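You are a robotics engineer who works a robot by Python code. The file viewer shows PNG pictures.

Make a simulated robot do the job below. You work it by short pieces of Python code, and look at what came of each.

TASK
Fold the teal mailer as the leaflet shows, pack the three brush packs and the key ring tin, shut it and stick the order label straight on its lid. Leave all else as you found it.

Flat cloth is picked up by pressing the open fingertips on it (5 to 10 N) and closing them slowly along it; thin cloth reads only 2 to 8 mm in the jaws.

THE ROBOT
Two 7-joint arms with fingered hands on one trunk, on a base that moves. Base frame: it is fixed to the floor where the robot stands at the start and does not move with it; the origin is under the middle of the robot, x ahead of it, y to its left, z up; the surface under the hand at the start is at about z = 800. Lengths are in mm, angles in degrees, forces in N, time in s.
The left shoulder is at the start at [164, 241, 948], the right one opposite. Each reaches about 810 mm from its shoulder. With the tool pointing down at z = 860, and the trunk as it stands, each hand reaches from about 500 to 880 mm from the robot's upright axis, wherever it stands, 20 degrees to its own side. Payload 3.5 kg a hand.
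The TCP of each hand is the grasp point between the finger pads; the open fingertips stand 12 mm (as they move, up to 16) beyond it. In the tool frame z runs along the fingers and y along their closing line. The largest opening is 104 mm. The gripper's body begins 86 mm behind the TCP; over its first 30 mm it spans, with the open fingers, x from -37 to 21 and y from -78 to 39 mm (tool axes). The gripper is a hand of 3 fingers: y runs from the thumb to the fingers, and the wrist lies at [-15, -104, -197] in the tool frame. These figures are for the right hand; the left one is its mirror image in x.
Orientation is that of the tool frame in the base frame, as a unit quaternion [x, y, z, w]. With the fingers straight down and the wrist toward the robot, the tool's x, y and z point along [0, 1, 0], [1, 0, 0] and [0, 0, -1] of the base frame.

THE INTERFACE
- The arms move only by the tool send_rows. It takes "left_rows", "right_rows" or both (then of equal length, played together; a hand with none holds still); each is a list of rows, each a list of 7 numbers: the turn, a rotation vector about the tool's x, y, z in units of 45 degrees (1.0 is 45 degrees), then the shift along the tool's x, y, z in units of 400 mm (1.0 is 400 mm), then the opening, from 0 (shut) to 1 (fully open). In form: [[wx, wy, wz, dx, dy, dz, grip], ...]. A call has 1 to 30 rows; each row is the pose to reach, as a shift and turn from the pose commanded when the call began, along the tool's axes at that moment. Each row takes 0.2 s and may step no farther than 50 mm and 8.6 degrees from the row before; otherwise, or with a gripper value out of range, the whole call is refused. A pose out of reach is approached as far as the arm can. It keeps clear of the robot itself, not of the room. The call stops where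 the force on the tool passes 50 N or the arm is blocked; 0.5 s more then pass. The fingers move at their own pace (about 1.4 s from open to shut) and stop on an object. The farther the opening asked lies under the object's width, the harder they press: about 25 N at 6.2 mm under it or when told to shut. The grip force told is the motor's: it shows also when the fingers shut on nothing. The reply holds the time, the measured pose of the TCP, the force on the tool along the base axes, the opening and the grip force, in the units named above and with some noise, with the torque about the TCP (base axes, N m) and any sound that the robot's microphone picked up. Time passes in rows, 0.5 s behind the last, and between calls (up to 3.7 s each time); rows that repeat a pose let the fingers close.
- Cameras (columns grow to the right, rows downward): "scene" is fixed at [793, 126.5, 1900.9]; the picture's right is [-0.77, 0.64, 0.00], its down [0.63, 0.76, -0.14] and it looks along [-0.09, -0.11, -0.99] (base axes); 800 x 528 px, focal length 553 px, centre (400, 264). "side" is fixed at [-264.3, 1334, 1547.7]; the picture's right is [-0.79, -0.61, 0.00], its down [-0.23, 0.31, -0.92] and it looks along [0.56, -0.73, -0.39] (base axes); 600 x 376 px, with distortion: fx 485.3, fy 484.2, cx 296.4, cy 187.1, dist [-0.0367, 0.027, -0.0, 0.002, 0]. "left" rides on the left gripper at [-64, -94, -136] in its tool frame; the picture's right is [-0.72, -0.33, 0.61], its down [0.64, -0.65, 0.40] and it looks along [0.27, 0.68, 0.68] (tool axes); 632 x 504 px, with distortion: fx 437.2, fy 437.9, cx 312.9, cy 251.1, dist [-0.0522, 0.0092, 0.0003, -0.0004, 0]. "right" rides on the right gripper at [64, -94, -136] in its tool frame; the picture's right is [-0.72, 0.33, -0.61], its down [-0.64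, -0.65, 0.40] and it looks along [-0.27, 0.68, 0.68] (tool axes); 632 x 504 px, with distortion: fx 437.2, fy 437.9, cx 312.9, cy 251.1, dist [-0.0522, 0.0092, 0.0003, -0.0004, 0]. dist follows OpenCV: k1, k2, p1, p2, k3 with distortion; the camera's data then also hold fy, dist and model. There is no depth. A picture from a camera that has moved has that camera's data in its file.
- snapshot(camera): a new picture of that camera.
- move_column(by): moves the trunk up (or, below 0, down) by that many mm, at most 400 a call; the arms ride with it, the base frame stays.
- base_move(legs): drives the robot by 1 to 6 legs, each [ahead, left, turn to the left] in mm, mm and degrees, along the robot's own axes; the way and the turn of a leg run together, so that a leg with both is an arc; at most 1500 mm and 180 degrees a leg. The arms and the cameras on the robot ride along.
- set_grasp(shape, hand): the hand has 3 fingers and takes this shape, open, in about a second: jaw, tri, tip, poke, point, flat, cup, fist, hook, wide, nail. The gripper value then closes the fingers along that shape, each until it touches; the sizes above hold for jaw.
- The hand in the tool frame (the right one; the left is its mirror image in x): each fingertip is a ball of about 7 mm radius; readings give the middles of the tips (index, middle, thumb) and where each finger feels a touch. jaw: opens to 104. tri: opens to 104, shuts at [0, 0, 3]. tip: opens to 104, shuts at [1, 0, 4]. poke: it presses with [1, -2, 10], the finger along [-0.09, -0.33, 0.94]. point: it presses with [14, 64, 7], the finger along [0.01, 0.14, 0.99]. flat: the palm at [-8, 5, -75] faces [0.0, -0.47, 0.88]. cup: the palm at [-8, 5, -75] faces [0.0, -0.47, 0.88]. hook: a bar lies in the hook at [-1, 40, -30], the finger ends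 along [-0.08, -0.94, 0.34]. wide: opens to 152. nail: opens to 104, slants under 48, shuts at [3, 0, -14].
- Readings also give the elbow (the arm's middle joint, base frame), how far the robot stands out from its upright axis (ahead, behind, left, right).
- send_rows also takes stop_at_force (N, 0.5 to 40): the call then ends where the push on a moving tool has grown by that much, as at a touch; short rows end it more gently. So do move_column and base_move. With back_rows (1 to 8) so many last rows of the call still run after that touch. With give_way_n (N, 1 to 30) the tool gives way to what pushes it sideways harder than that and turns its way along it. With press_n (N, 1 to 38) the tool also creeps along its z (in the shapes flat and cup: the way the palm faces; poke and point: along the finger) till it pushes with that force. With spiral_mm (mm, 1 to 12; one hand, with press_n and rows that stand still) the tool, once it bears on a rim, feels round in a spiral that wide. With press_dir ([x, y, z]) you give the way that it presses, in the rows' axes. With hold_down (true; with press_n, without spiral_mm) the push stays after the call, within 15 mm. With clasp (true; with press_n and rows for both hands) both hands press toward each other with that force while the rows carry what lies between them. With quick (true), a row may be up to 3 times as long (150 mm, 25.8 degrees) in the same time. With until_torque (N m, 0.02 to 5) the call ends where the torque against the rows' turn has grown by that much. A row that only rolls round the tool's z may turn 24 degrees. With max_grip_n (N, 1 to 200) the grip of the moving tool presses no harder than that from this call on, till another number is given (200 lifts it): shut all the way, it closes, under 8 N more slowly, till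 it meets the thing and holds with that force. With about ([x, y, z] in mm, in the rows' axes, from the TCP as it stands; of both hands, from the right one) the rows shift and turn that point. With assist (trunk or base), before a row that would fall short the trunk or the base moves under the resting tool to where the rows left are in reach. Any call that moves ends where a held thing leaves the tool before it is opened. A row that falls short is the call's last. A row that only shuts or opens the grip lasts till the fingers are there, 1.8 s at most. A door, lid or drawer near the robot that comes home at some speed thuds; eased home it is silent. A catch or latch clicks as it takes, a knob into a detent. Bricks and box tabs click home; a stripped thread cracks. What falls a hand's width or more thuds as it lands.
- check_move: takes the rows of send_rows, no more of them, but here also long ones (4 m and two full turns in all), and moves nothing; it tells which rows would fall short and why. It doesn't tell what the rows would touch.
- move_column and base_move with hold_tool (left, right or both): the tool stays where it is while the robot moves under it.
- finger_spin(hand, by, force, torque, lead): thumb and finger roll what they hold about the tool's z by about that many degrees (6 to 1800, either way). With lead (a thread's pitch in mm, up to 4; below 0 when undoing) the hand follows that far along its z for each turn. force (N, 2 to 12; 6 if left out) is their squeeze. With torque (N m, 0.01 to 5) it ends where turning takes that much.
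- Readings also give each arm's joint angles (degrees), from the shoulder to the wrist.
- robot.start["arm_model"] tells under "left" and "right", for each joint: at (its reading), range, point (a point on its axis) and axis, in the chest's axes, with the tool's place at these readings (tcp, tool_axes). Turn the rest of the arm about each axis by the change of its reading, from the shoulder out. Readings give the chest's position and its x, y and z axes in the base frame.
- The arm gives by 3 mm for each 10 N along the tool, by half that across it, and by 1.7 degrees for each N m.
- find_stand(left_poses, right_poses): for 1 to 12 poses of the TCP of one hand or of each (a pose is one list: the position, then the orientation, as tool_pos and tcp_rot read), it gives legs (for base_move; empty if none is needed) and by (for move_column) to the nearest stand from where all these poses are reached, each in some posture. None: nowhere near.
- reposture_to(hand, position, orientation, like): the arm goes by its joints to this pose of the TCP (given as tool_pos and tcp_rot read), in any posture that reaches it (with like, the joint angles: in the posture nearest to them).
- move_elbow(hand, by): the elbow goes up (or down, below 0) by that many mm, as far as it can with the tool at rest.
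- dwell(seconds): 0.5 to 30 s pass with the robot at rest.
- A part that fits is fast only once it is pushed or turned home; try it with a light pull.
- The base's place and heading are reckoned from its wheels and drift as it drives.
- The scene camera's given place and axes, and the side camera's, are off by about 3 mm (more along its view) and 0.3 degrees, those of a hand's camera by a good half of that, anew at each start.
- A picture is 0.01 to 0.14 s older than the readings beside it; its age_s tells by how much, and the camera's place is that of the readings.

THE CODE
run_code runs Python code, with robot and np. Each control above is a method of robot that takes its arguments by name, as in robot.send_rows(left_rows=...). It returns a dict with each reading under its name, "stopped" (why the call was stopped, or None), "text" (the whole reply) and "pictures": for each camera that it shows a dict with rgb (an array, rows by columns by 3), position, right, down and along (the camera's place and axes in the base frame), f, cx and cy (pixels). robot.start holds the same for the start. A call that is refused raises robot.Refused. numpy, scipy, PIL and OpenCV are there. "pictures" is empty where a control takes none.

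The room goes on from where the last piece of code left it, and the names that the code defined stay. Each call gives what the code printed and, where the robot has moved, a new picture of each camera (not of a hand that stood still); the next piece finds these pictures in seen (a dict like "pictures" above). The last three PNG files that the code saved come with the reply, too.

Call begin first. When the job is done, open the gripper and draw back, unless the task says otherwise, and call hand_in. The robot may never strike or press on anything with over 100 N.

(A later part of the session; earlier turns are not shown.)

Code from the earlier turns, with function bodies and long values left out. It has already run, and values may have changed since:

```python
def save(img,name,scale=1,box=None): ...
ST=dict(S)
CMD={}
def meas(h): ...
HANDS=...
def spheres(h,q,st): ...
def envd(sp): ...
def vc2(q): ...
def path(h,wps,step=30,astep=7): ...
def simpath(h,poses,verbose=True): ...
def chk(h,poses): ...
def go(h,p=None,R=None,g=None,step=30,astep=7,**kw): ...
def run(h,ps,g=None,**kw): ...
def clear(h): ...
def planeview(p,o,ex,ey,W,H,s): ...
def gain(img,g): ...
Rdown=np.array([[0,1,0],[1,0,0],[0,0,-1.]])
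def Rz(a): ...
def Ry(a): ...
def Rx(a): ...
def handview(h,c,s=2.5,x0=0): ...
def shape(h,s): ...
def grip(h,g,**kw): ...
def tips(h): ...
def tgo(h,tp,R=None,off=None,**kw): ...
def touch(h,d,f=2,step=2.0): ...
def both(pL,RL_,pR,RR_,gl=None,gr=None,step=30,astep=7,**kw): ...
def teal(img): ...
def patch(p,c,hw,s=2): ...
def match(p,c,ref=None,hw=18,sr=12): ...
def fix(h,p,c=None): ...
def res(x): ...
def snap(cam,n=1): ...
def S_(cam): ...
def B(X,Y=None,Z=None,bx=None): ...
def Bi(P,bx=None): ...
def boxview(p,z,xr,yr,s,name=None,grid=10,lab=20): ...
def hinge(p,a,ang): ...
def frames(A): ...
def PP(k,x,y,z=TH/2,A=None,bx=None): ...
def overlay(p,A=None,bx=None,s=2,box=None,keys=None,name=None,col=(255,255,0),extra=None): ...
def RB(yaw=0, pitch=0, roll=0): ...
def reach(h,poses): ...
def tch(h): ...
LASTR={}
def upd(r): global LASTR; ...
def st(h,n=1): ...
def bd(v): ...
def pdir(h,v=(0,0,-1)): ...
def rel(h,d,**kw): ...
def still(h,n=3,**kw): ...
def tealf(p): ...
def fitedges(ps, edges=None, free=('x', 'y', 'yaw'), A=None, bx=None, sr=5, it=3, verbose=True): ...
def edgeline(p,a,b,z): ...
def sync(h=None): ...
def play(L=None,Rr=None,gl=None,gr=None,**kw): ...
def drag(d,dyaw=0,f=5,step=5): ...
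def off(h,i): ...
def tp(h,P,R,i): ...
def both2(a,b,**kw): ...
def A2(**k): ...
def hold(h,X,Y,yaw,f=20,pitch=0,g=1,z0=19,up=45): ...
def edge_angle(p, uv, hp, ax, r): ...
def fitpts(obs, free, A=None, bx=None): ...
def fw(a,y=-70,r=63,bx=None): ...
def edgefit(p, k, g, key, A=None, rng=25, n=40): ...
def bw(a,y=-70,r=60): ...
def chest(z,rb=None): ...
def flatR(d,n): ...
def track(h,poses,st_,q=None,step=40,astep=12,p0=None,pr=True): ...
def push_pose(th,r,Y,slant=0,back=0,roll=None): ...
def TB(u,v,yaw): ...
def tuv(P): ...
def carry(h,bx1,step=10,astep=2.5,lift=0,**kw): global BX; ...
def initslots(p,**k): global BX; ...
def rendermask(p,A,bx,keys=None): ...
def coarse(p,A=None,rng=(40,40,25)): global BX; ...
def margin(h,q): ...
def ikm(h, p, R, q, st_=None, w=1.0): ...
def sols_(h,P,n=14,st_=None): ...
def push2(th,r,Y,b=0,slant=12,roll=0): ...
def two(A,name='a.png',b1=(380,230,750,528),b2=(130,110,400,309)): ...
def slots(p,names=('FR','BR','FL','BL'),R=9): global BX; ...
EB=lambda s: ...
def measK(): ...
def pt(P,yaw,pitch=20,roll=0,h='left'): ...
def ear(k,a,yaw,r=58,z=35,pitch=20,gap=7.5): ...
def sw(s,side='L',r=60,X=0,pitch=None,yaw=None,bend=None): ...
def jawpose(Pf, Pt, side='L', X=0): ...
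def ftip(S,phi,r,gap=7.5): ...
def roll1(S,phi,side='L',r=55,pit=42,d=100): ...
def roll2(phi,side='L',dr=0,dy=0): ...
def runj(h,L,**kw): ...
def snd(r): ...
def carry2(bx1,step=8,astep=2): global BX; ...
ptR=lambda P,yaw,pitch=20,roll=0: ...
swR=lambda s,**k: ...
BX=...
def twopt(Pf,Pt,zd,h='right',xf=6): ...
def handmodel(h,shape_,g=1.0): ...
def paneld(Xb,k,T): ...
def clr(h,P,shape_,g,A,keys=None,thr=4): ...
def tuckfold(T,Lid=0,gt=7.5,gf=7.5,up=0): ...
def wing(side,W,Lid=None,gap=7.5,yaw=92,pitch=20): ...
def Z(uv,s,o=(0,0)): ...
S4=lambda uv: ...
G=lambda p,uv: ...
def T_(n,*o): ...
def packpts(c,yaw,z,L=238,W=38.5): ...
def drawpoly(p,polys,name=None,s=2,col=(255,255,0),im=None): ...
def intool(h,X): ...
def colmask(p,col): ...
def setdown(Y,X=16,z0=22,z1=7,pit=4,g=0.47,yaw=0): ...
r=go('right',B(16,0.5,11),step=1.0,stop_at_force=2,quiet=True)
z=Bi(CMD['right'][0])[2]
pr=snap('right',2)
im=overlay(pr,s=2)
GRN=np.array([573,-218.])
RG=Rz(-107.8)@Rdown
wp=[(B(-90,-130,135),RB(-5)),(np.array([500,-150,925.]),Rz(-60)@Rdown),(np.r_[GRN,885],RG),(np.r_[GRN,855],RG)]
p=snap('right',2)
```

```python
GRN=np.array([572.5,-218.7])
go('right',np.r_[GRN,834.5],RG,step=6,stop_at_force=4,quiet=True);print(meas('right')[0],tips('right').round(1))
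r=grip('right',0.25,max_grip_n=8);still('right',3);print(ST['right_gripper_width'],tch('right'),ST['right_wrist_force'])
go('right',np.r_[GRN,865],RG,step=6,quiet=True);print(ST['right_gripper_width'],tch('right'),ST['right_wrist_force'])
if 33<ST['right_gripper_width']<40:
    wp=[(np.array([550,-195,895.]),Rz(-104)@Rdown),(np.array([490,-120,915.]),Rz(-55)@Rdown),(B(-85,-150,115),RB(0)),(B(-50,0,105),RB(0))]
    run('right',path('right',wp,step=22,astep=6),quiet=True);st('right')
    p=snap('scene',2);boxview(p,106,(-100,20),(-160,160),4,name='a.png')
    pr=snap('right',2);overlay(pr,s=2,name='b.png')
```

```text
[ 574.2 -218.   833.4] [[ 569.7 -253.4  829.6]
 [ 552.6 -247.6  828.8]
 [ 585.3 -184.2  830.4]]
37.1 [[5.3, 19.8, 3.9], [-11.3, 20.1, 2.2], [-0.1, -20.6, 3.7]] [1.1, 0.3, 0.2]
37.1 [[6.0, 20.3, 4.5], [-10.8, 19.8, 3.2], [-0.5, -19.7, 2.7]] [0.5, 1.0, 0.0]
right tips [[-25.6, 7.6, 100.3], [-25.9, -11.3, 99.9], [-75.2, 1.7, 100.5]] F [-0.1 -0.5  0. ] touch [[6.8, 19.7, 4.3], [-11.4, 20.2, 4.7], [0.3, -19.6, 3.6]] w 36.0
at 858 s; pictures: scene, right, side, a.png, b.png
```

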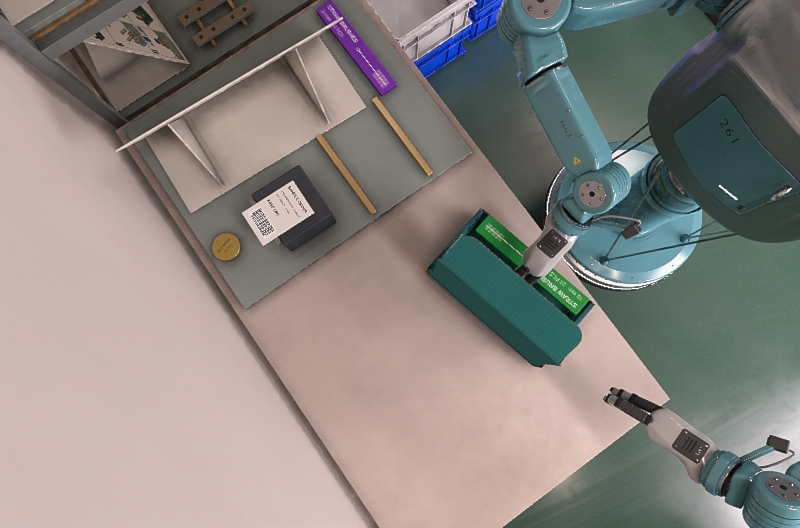

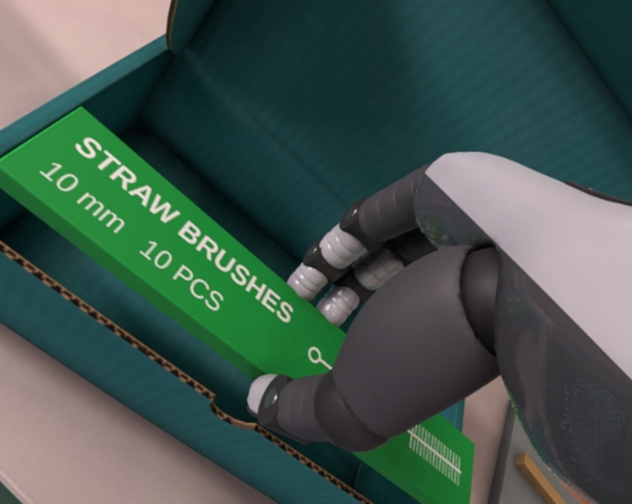

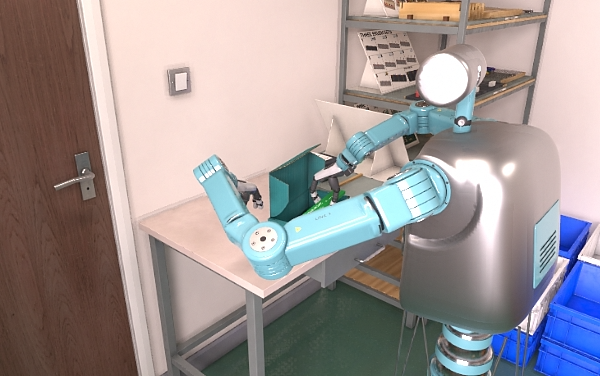

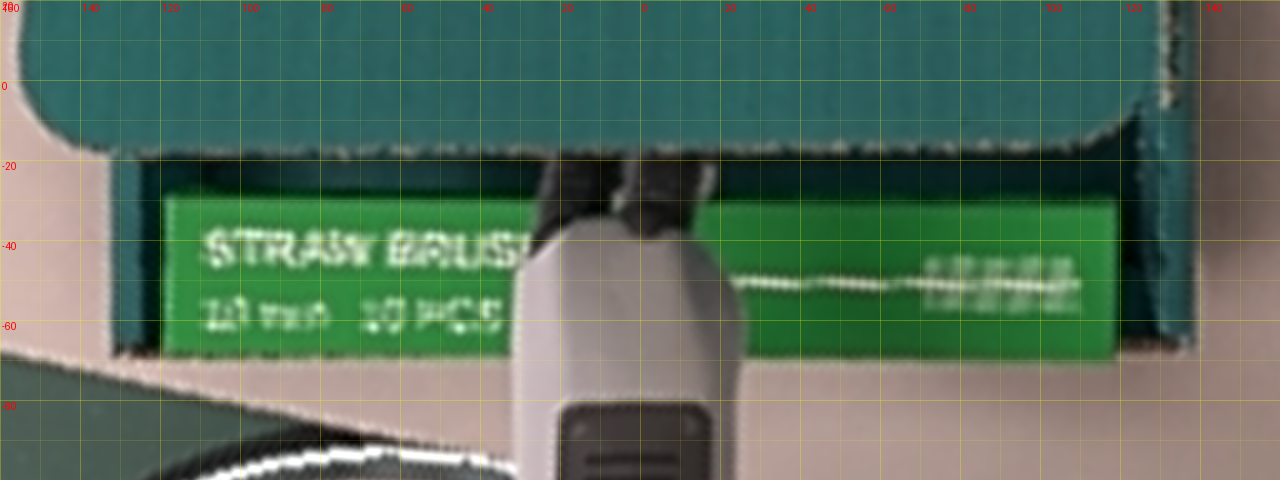

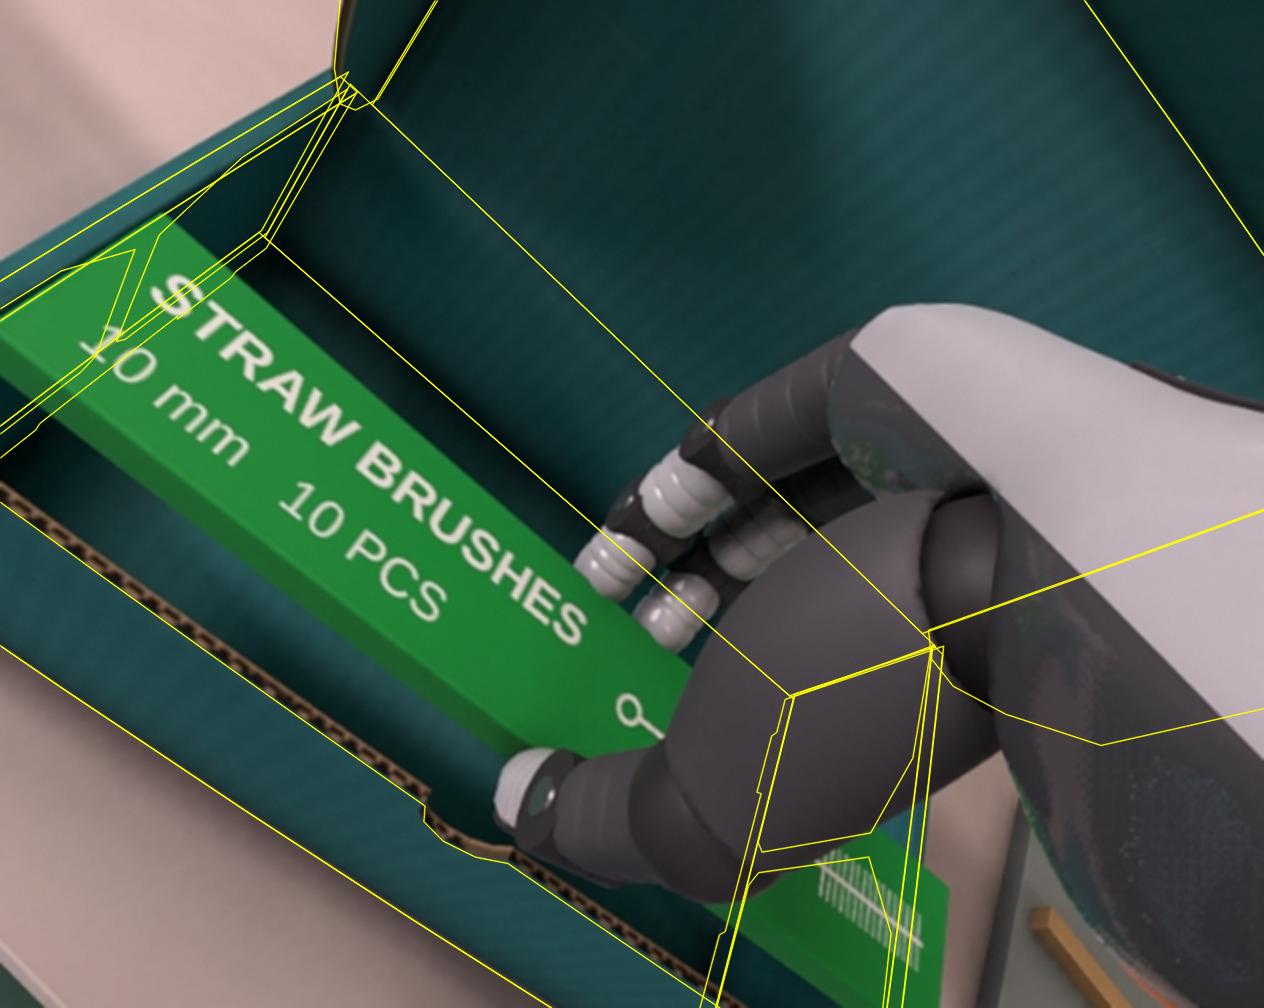

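```python
BX[:2]=B(2,0,0)[:2]
ok=setdown(-0.5,X=13.5,z0=31,z1=19,pit=3)
if ok:
    z=Bi(meas('right')[0])[2]
    if z>27.5:
        r=go('right',B(13.5,-0.5,21),step=1.0,stop_at_force=2,quiet=True);print(r['stopped'],Bi(meas('right')[0]).round(1));st('right')
pr=snap('right',2);overlay(pr,s=2,name='a.png')
```

```text
None
right tips [[40.4, 7.2, 28.3], [39.9, -10.3, 29.0], [-10.3, 0.5, 25.9]] F [-0.4  0.1 -0.3] touch [[5.9, 19.8, 3.5], [-10.9, 19.8, 2.8], [0.6, -20.4, 2.5]] w 37.1
stopped in row 6 (right hand): the force on the tool changed by as much as was asked; the commanded pose now lies on the row's line, as far along as the tool got [14.2 -0.4 24.8]
right tips [[39.9, 6.4, 22.7], [39.5, -11.1, 23.4], [-10.7, -0.2, 20.3]] F [ 0.2 -0.7  0.4] touch [[5.6, 20.6, 3.4], [-10.7, 20.1, 3.2], [0.2, -19.5, 3.1]] w 37.1
at 867 s; pictures: scene, right, side, a.png
```

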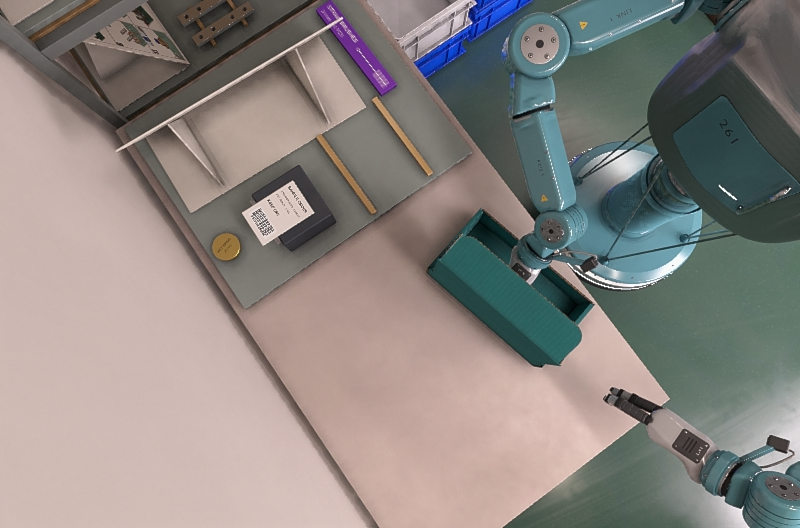

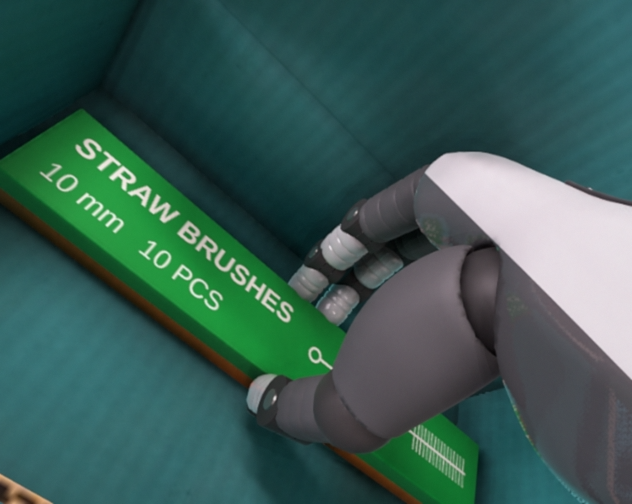

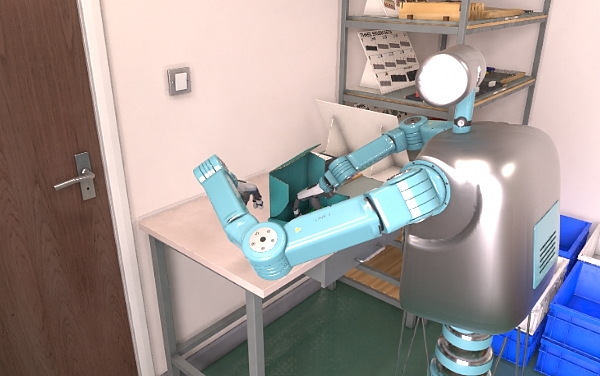

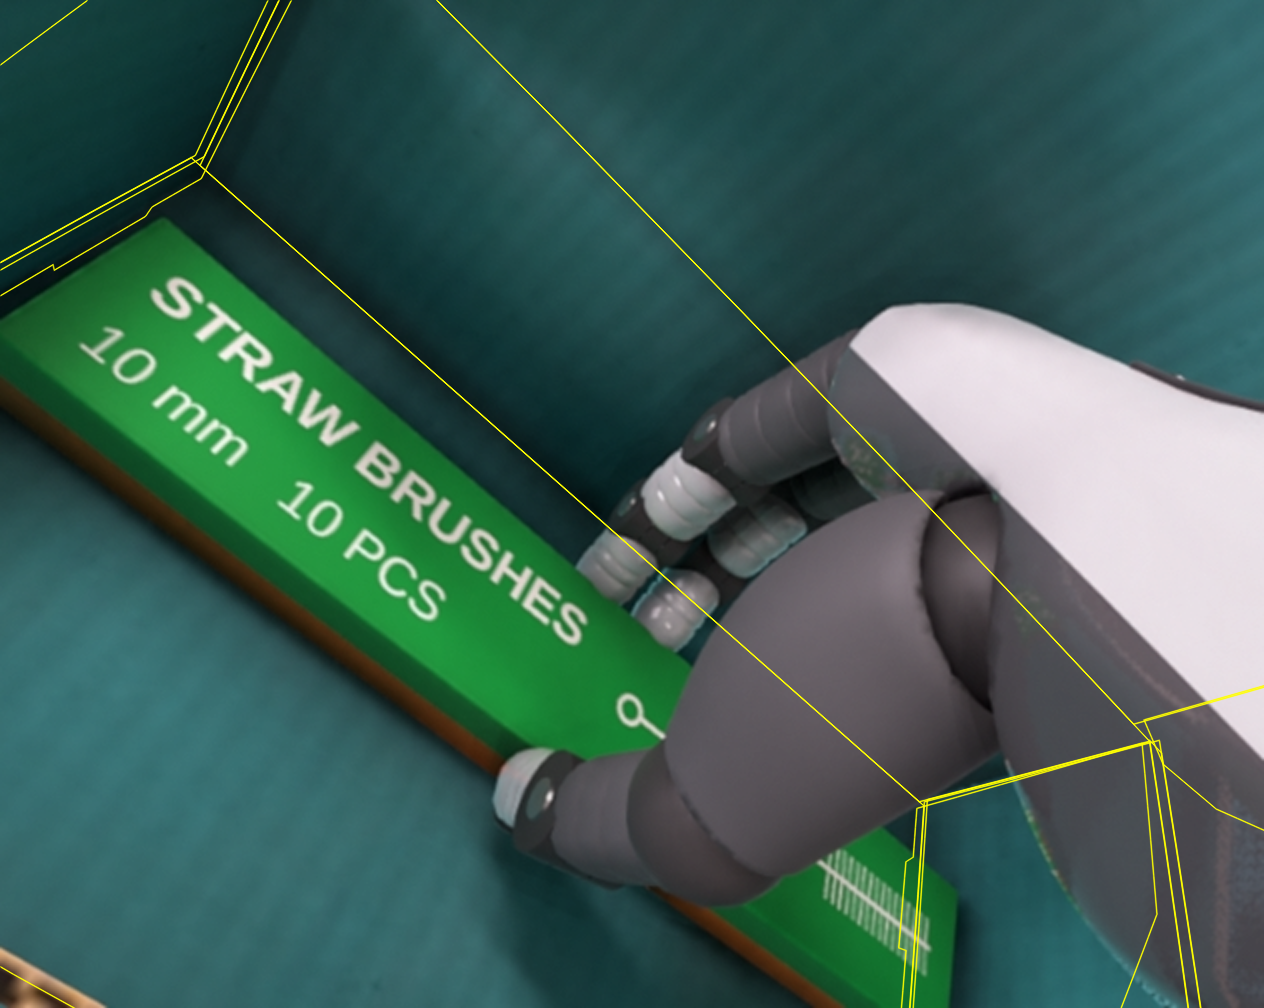

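```python
def release_out(X,Y,g=0.44):
    grip('right',g);still('right',2);st('right');snd(LASTR)
    z=Bi(CMD['right'][0])[2]
    run('right',path('right',[(B(X-0.5,Y,z+20),RB(0,3)),(B(-15,Y,z+42),RB(0,0)),(B(-40,0,115),RB(0))],step=10),quiet=True);st('right')
release_out(13.5,-0.5)
pr=snap('right',2);im=overlay(pr,s=2);drawpoly(pr,[packpts(B(14,0,0),BX[2]+90,800.5+22.5)],'a.png',col=(255,0,255),im=im)
PU=np.array([473.2,-415.5]);RP=Rz(-3.3)@Rdown;PG=PU+(Rz(-3.3)@[0,20,0])[:2]
wp=[(B(-100,-130,135),RB(-5)),(np.array([440,-250,925.]),RP),(np.array([440,-360,880.]),RP),(np.r_[PG-[8,0],852],RP)]
qs=track('right',wp+[(np.r_[PG,826],RP)],ST);print([envd(spheres('right',q,ST)[0]).round() for q in qs[-2:]]);print(HANDS)
print(chk('right',wp+[(np.r_[PG,826],RP)]))
```

```text
right tips [[43.2, 5.3, 22.1], [45.3, -11.4, 22.0], [-16.2, -1.1, 19.5]] F [-0.2 -0.  -0. ] touch None w 45.4
right tips [[-10.0, 6.5, 112.1], [-8.9, -10.6, 111.7], [-70.4, -0.3, 112.7]] F [-0.1 -0.1 -0.3] touch None w 46.3
right err 0 max 0 [105, 55, -100, 125, 54, -68, 71] elb [245, -233, 1165]
right err 0 max 0 [107, 93, -102, 110, 75, -50, 21] elb [58, -293, 1147]
right err 0 max 0 [103, 90, -107, 84, 98, -39, -11] elb [74, -293, 1144]
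right err 0 max 0 [95, 80, -106, 65, 115, -36, -27] elb [123, -287, 1137]
right err 0 max 0 [90, 77, -106, 61, 121, -33, -32] elb [140, -283, 1127]
[array([-33., -33.,  33., -40., -10.,  72.,  59.,  36.,  84., 122., 106., 427., 405., 385., 312., 312., 283., 253., 223., 233., 183., 138., 104., 104., 102.,
        93.,  80.]), array([-25., -24.,   7., -57., -29.,  46.,  45.,  21.,  73., 103., 105., 427., 399., 373., 304., 304., 275., 246., 217., 227., 179., 136., 103., 103.,  94.,
        81.,  69.])]
[[   6.   59.    3.   12.]
 [ -11.   59.    4.   12.]
 [   0.  -60.    2.   12.]
 [   0.   65.  -40.   22.]
 [   0.   35.  -85.   30.]
 [   0.  -55.  -45.   20.]
 [  -5.  -45.  -90.   30.]
 [  -8.  -20. -120.   40.]
 [ -12.  -65. -160.   42.]
 [  64.  -94. -136.   32.]
 [ -15. -104. -197.   50.]]
every row is in reach
right fingertips at the last pose, as now bent (base frame): [[505.0, -390.0, 822.0], [504.0, -407.0, 822.0], [444.0, -393.0, 823.0]]
at 876 s; pictures: scene, right, side, a.png
```

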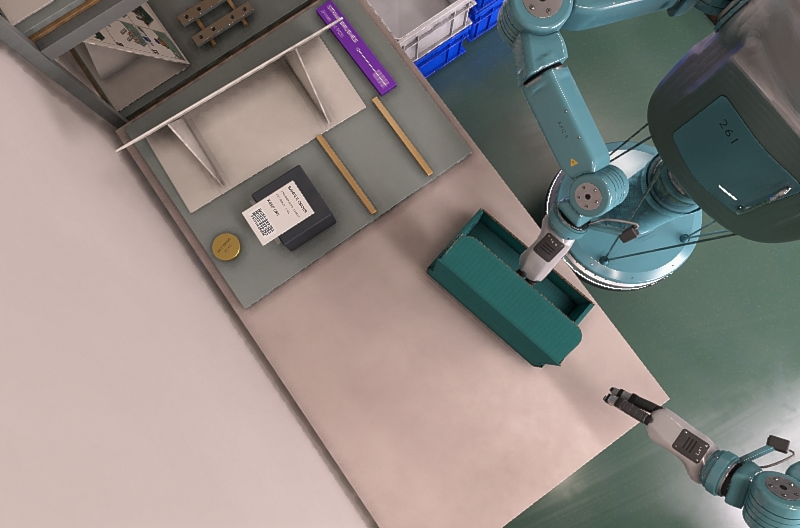

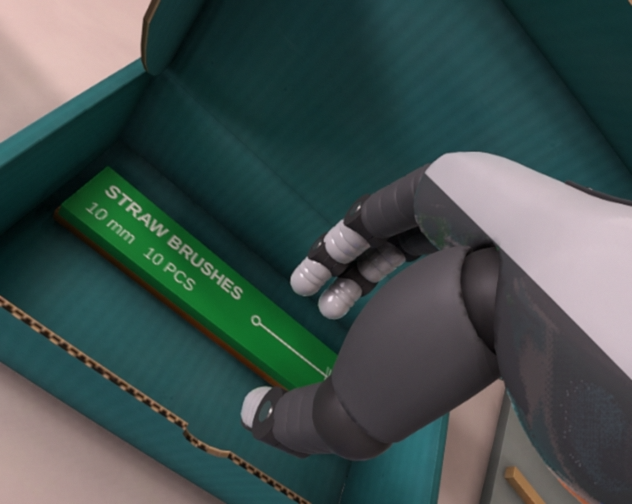

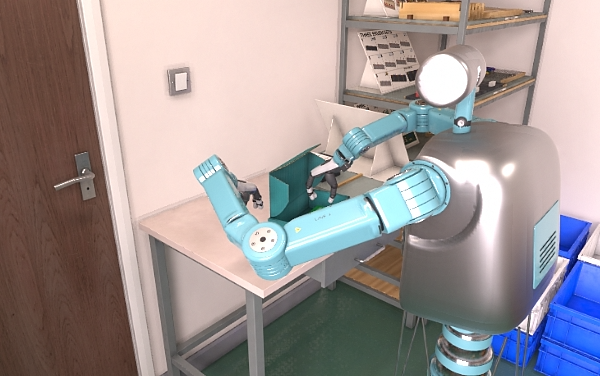

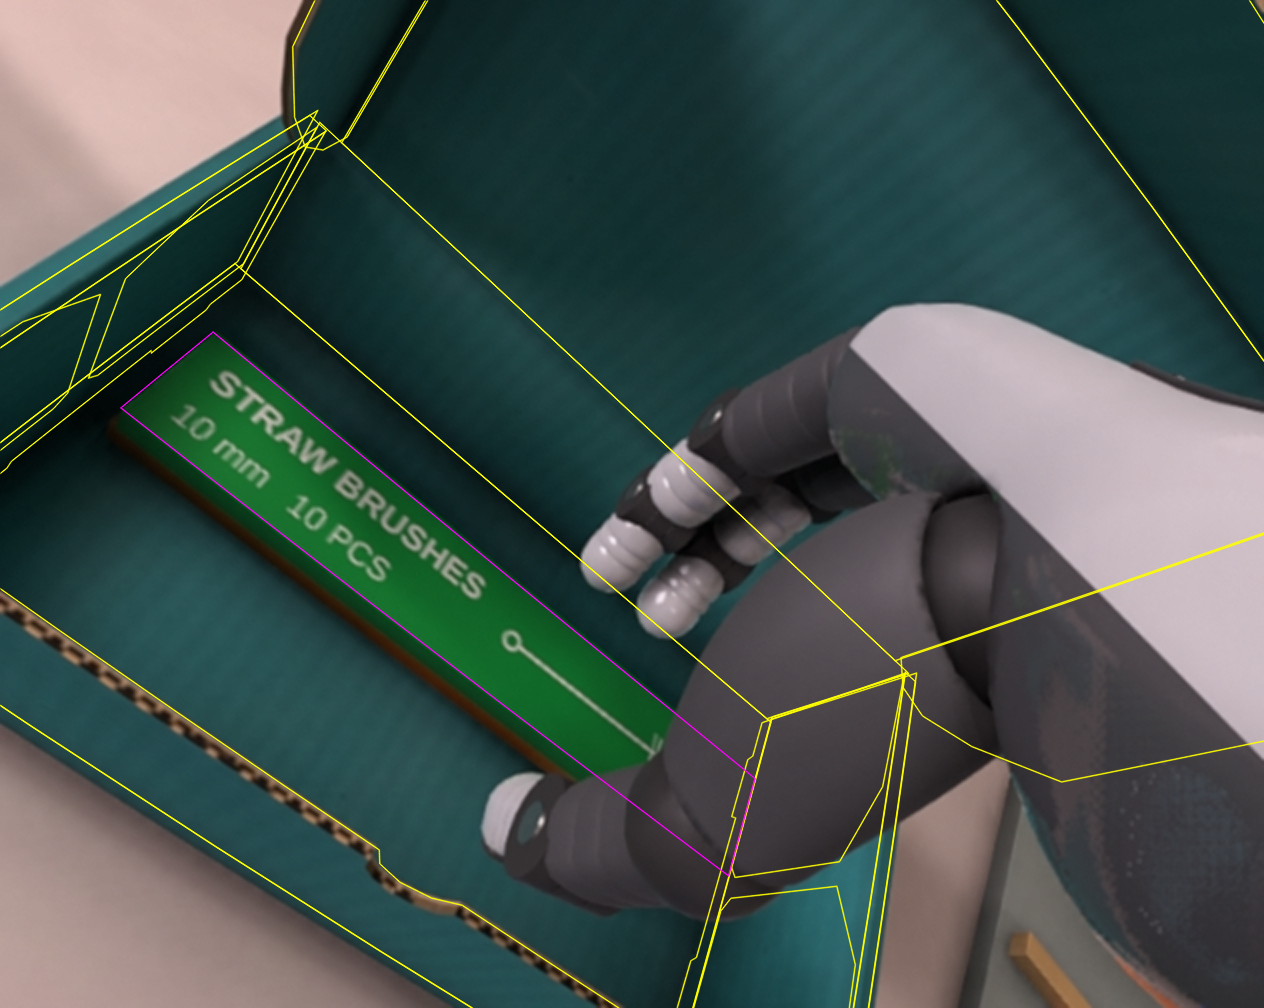

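```python
run('right',path('right',wp[:3]),0.5,quiet=True)
r=go('right',*wp[3],step=8,stop_at_force=3,quiet=True);print(r['stopped'],meas('right')[0],tips('right').round(1),tch('right'))
p=snap('right',2);drawpoly(p,[packpts(PU,86.7,824)],'a.png');g6=p
sc2=snap('scene',2);save(sc2['rgb'],'b.png',4,(250,0,490,160))
```

```text
None [ 465.7 -398.1  851.8] [[ 498.6 -394.   847.6]
 [ 497.9 -410.7  848.3]
 [ 432.9 -396.2  849.4]] None
at 886 s; pictures: scene, right, side, a.png, b.png
```

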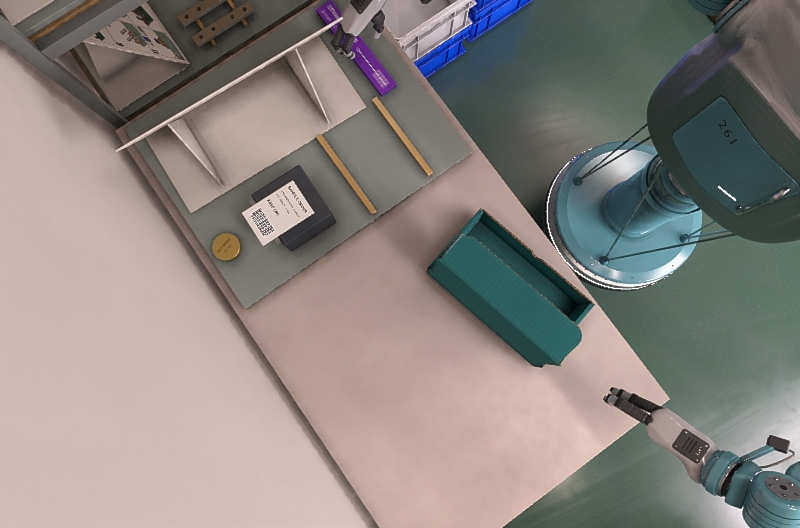

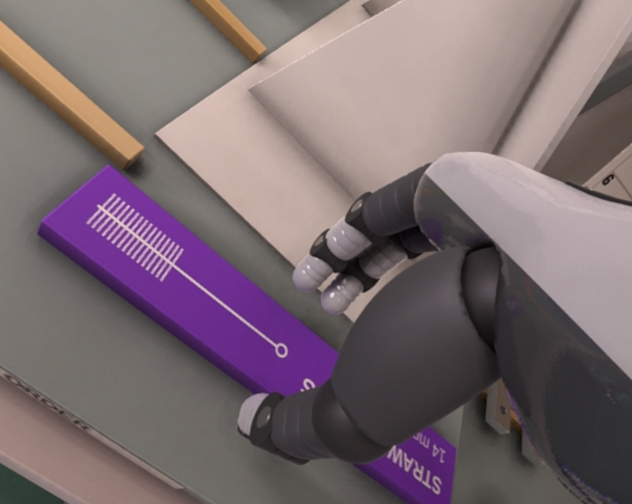

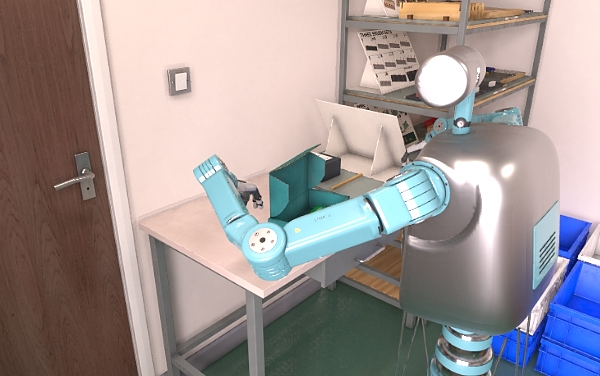

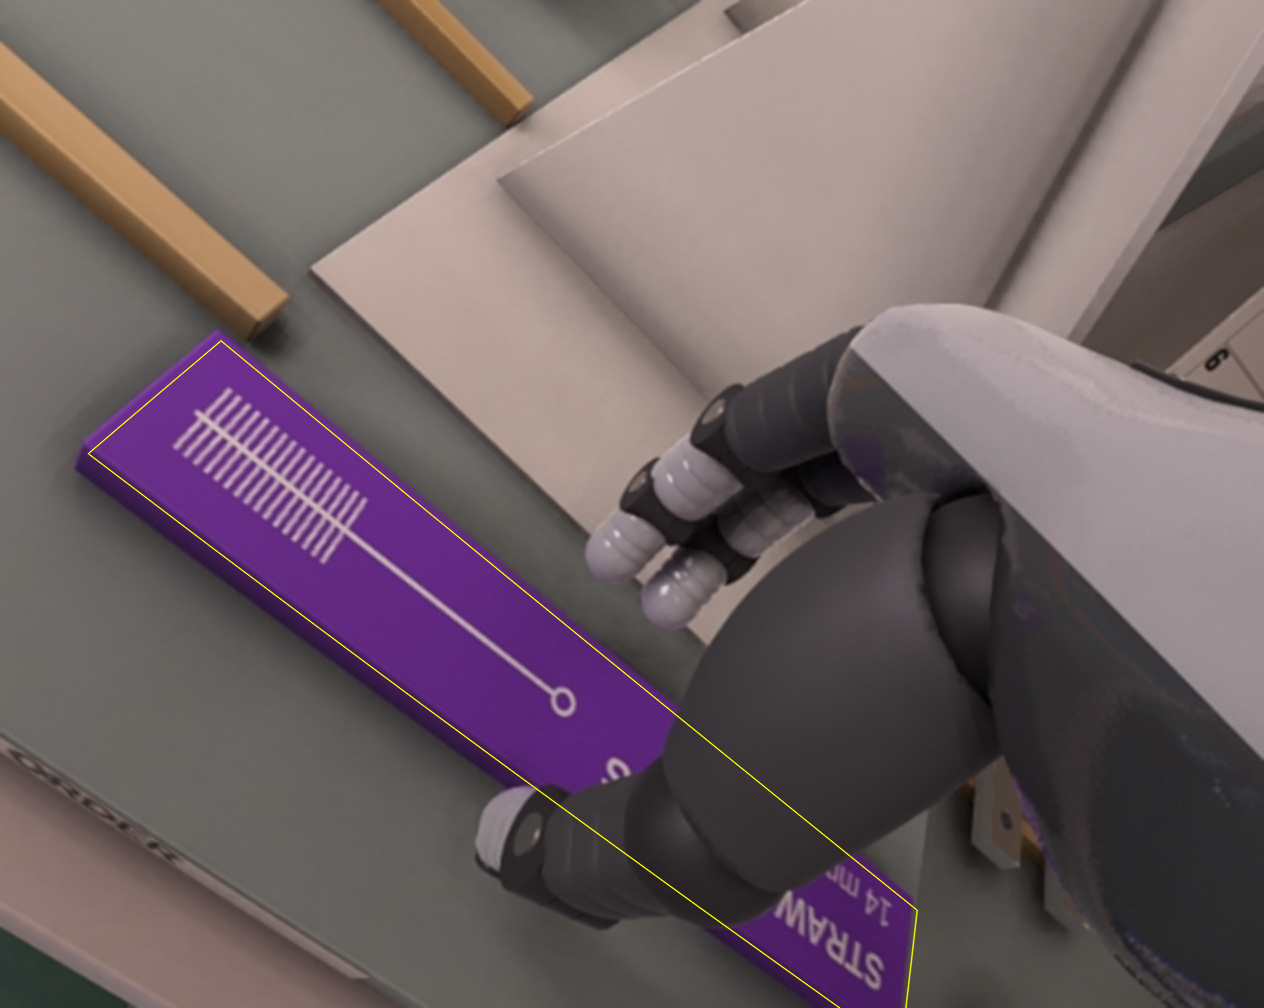

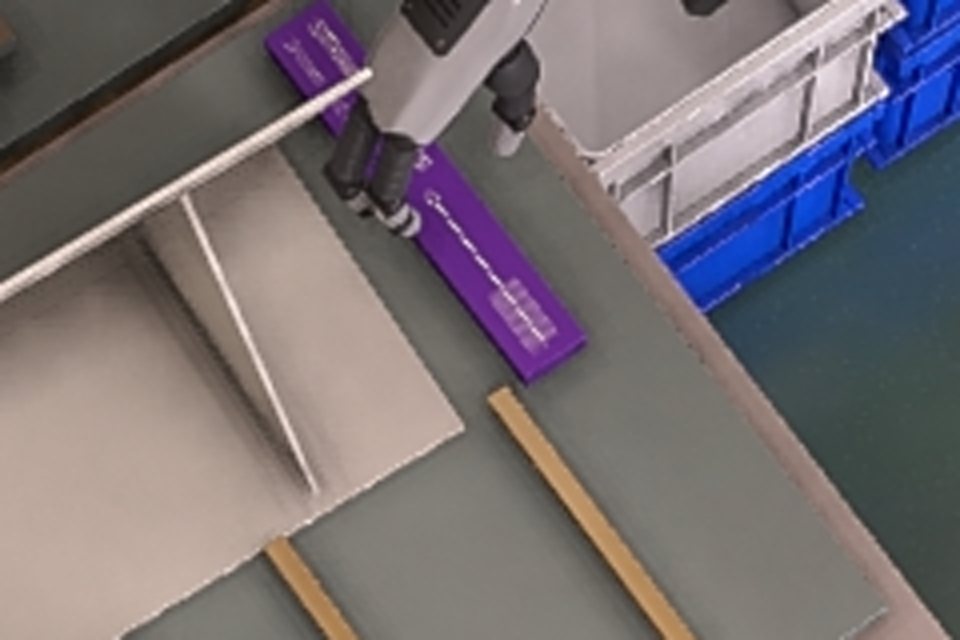

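```python
PG=np.array([474.8,-397.5])
r=go('right',np.r_[PG,838],RP,step=6,stop_at_force=3,quiet=True);print(r['stopped'])
r=go('right',np.r_[PG,818],RP,step=1.5,stop_at_force=2,quiet=True);print(r['stopped'],meas('right')[0],tips('right').round(1),tch('right'))
z=meas('right')[0][2]
r=grip('right',0.25,max_grip_n=8);still('right',3);print(ST['right_gripper_width'],tch('right'),ST['right_wrist_force'])
go('right',np.r_[PG-[3,0],z+22],RP,step=4,quiet=True);print(ST['right_gripper_width'],tch('right'),ST['right_wrist_force'])
p=snap('right',2);save(p['rgb'],'a.png',2)
```

```text
None
stopped in row 12 (right hand): the force on the tool changed by as much as was asked; the commanded pose now lies on the row's line, as far along as the tool got [ 474.1 -398.   824.4] [[ 507.  -393.7  820.1]
 [ 506.3 -410.4  820.7]
 [ 441.2 -396.2  822.2]] [[9.8, 35.1, 12.5], None, None]
37.1 [[6.8, 22.1, 5.2], [-10.3, 21.5, 2.9], [0.0, -19.6, 3.2]] [0.4, -1.3, 0.5]
37.5 [[5.9, 21.0, 4.2], [-11.0, 21.5, 3.4], [-0.7, -18.9, 3.5]] [0.0, -0.6, -0.1]
at 896 s; pictures: scene, right, side, a.png
```

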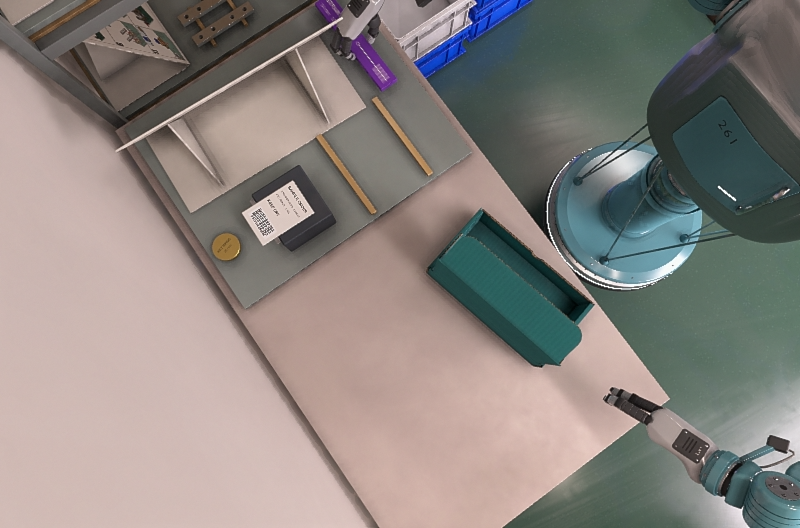

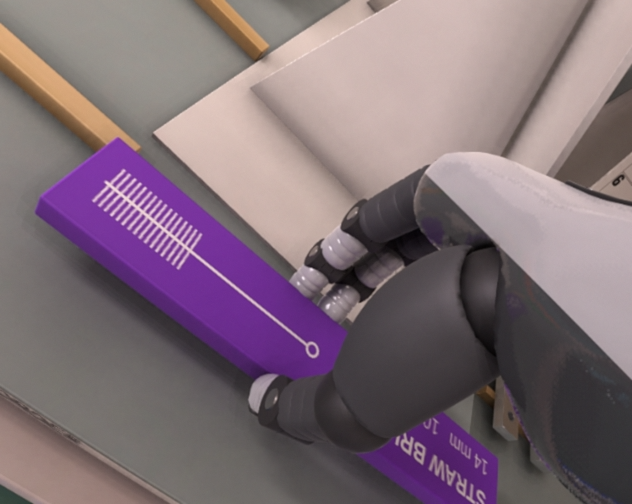

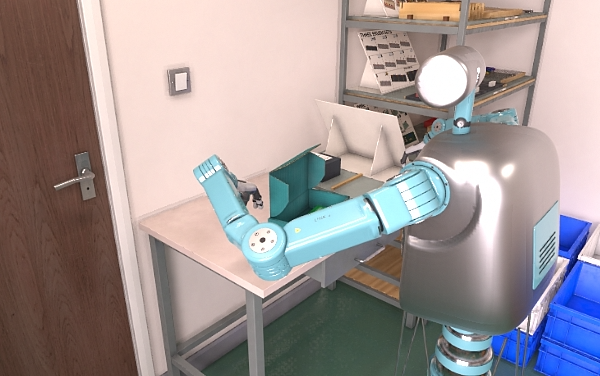

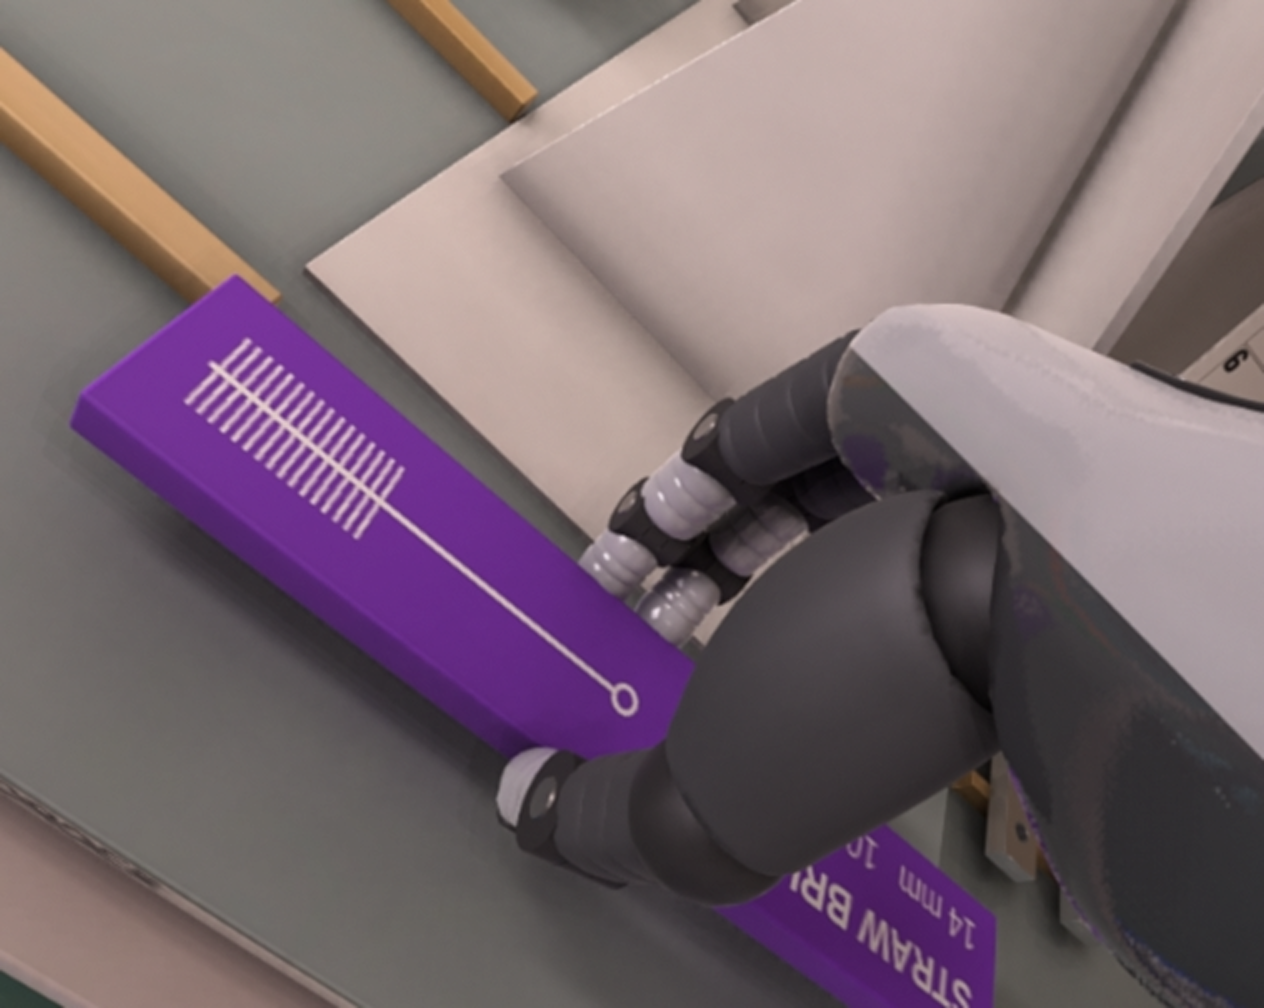

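```python
wp=[(np.array([458,-380,870.]),RP),(np.array([465,-260,910.]),RP),(B(-72,-160,112),RB(0)),(B(-60,-60,108),RB(0)),(B(-50,18,105),RB(0))]
run('right',path('right',wp,step=22,astep=6),quiet=True);st('right')
p=snap('scene',2);boxview(p,106,(-100,20),(-160,160),4,name='a.png')
pr=snap('right',2);overlay(pr,s=2,name='b.png')
```

```text
right tips [[-23.9, 24.3, 102.8], [-23.2, 7.5, 103.9], [-72.9, 17.1, 103.8]] F [ 0.2 -0.5 -0.1] touch [[5.9, 21.1, 3.7], [-10.8, 20.8, 3.2], [-0.8, -18.5, 3.4]] w 37.5
at 906 s; pictures: scene, right, side, a.png, b.png
```

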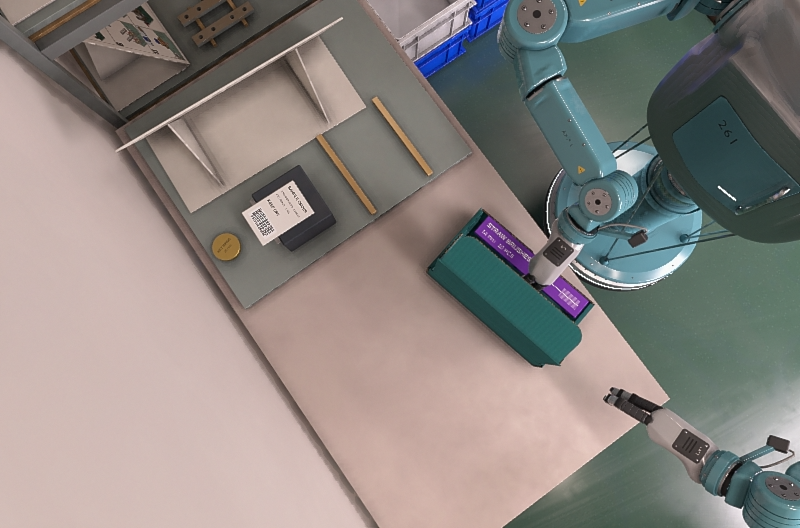

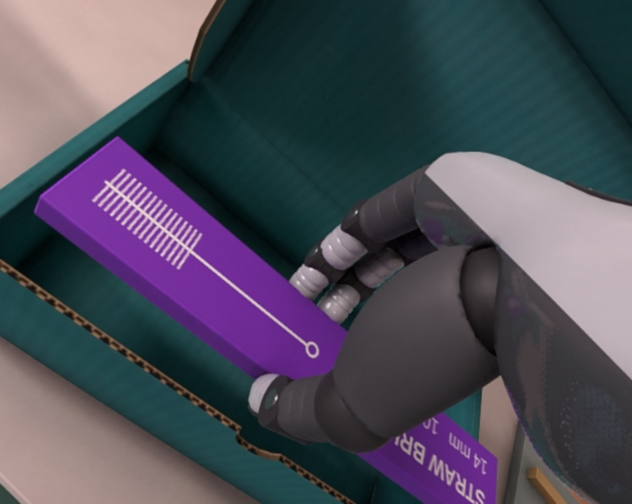

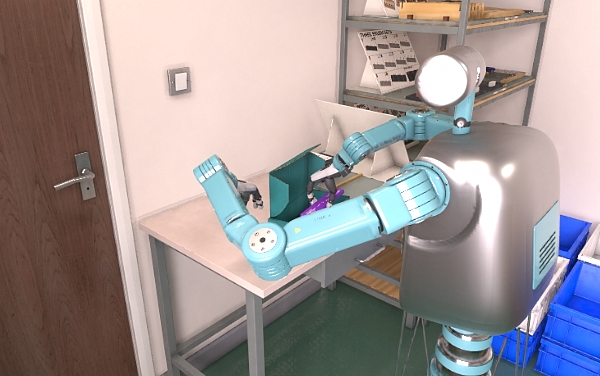

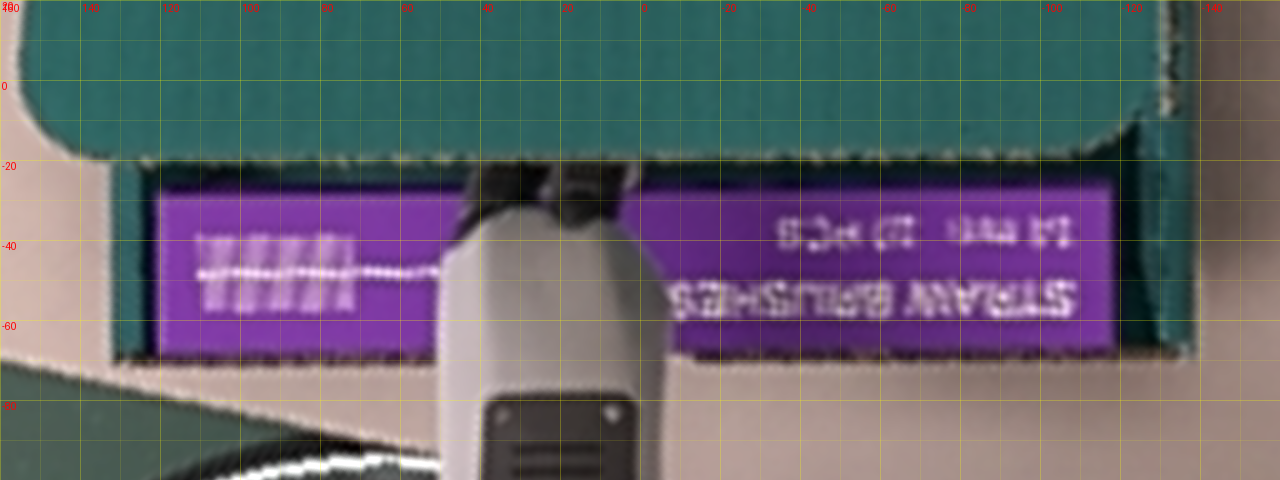

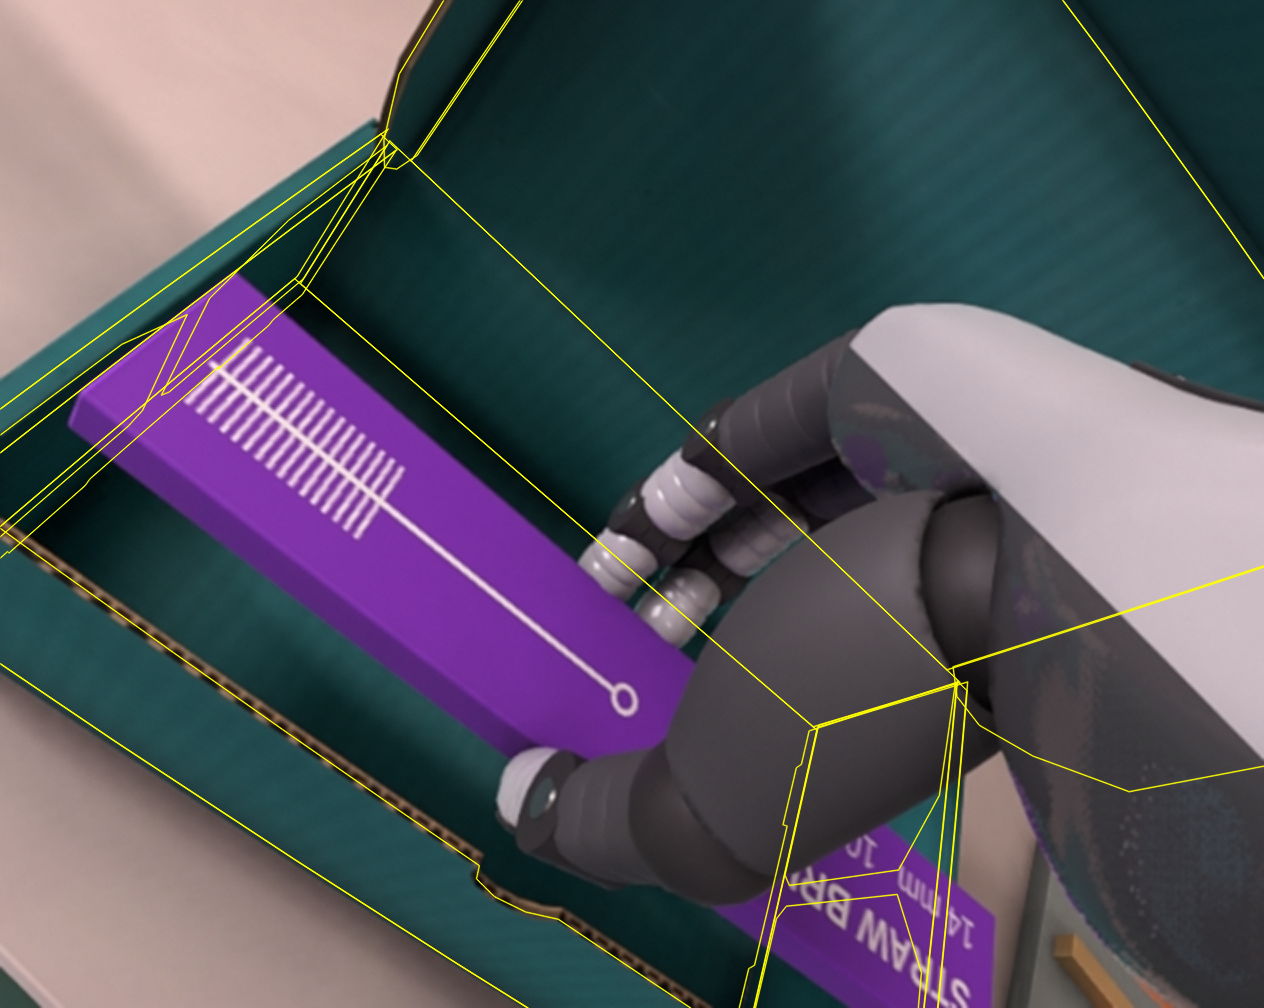

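```python
ok=setdown(16.5,X=12.5,z0=44,z1=32,pit=2)
if ok:
    z=Bi(meas('right')[0])[2]
    if z>39.5:
        r=go('right',B(12.5,16.5,33),step=1.0,stop_at_force=2,quiet=True);print(r['stopped'],Bi(meas('right')[0]).round(1));st('right')
    release_out(12.5,16.5,0.45)
pr=snap('right',2);im=overlay(pr,s=2);drawpoly(pr,[packpts(B(14,0,0),BX[2]+90,800.5+36.5)],'a.png',col=(255,0,255),im=im)
pl=snap('left');overlay(pl,s=1.5,name='b.png')
```

```text
None
right tips [[40.1, 23.0, 43.0], [40.4, 5.4, 41.8], [-9.2, 15.3, 40.9]] F [0.4 0.6 0.5] touch [[5.7, 20.5, 2.5], [-11.0, 20.0, 4.3], [-1.1, -20.1, 3.1]] w 37.6
stopped in row 9 (right hand): the force on the tool changed by as much as was asked; the commanded pose now lies on the row's line, as far along as the tool got [15.7 16.6 35.8]
right tips [[41.2, 23.2, 34.3], [41.4, 5.6, 33.1], [-8.2, 15.5, 32.3]] F [-0.1  0.6  0.9] touch [[5.9, 20.0, 2.9], [-10.3, 19.9, 4.0], [-1.6, -19.1, 3.2]] w 37.6
right tips [[43.1, 22.6, 32.6], [46.6, 5.2, 34.0], [-13.9, 15.3, 31.6]] F [-0.7  0.1 -0.4] touch [None, [-11.0, 63.1, -35.1], None] w 45.6
right tips [[-12.2, 7.1, 110.4], [-10.8, -11.0, 110.5], [-72.6, -0.2, 111.9]] F [-1.1 -0.7  0.7] touch None w 46.6
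at 921 s; pictures: scene, right, side, a.png, b.png
```

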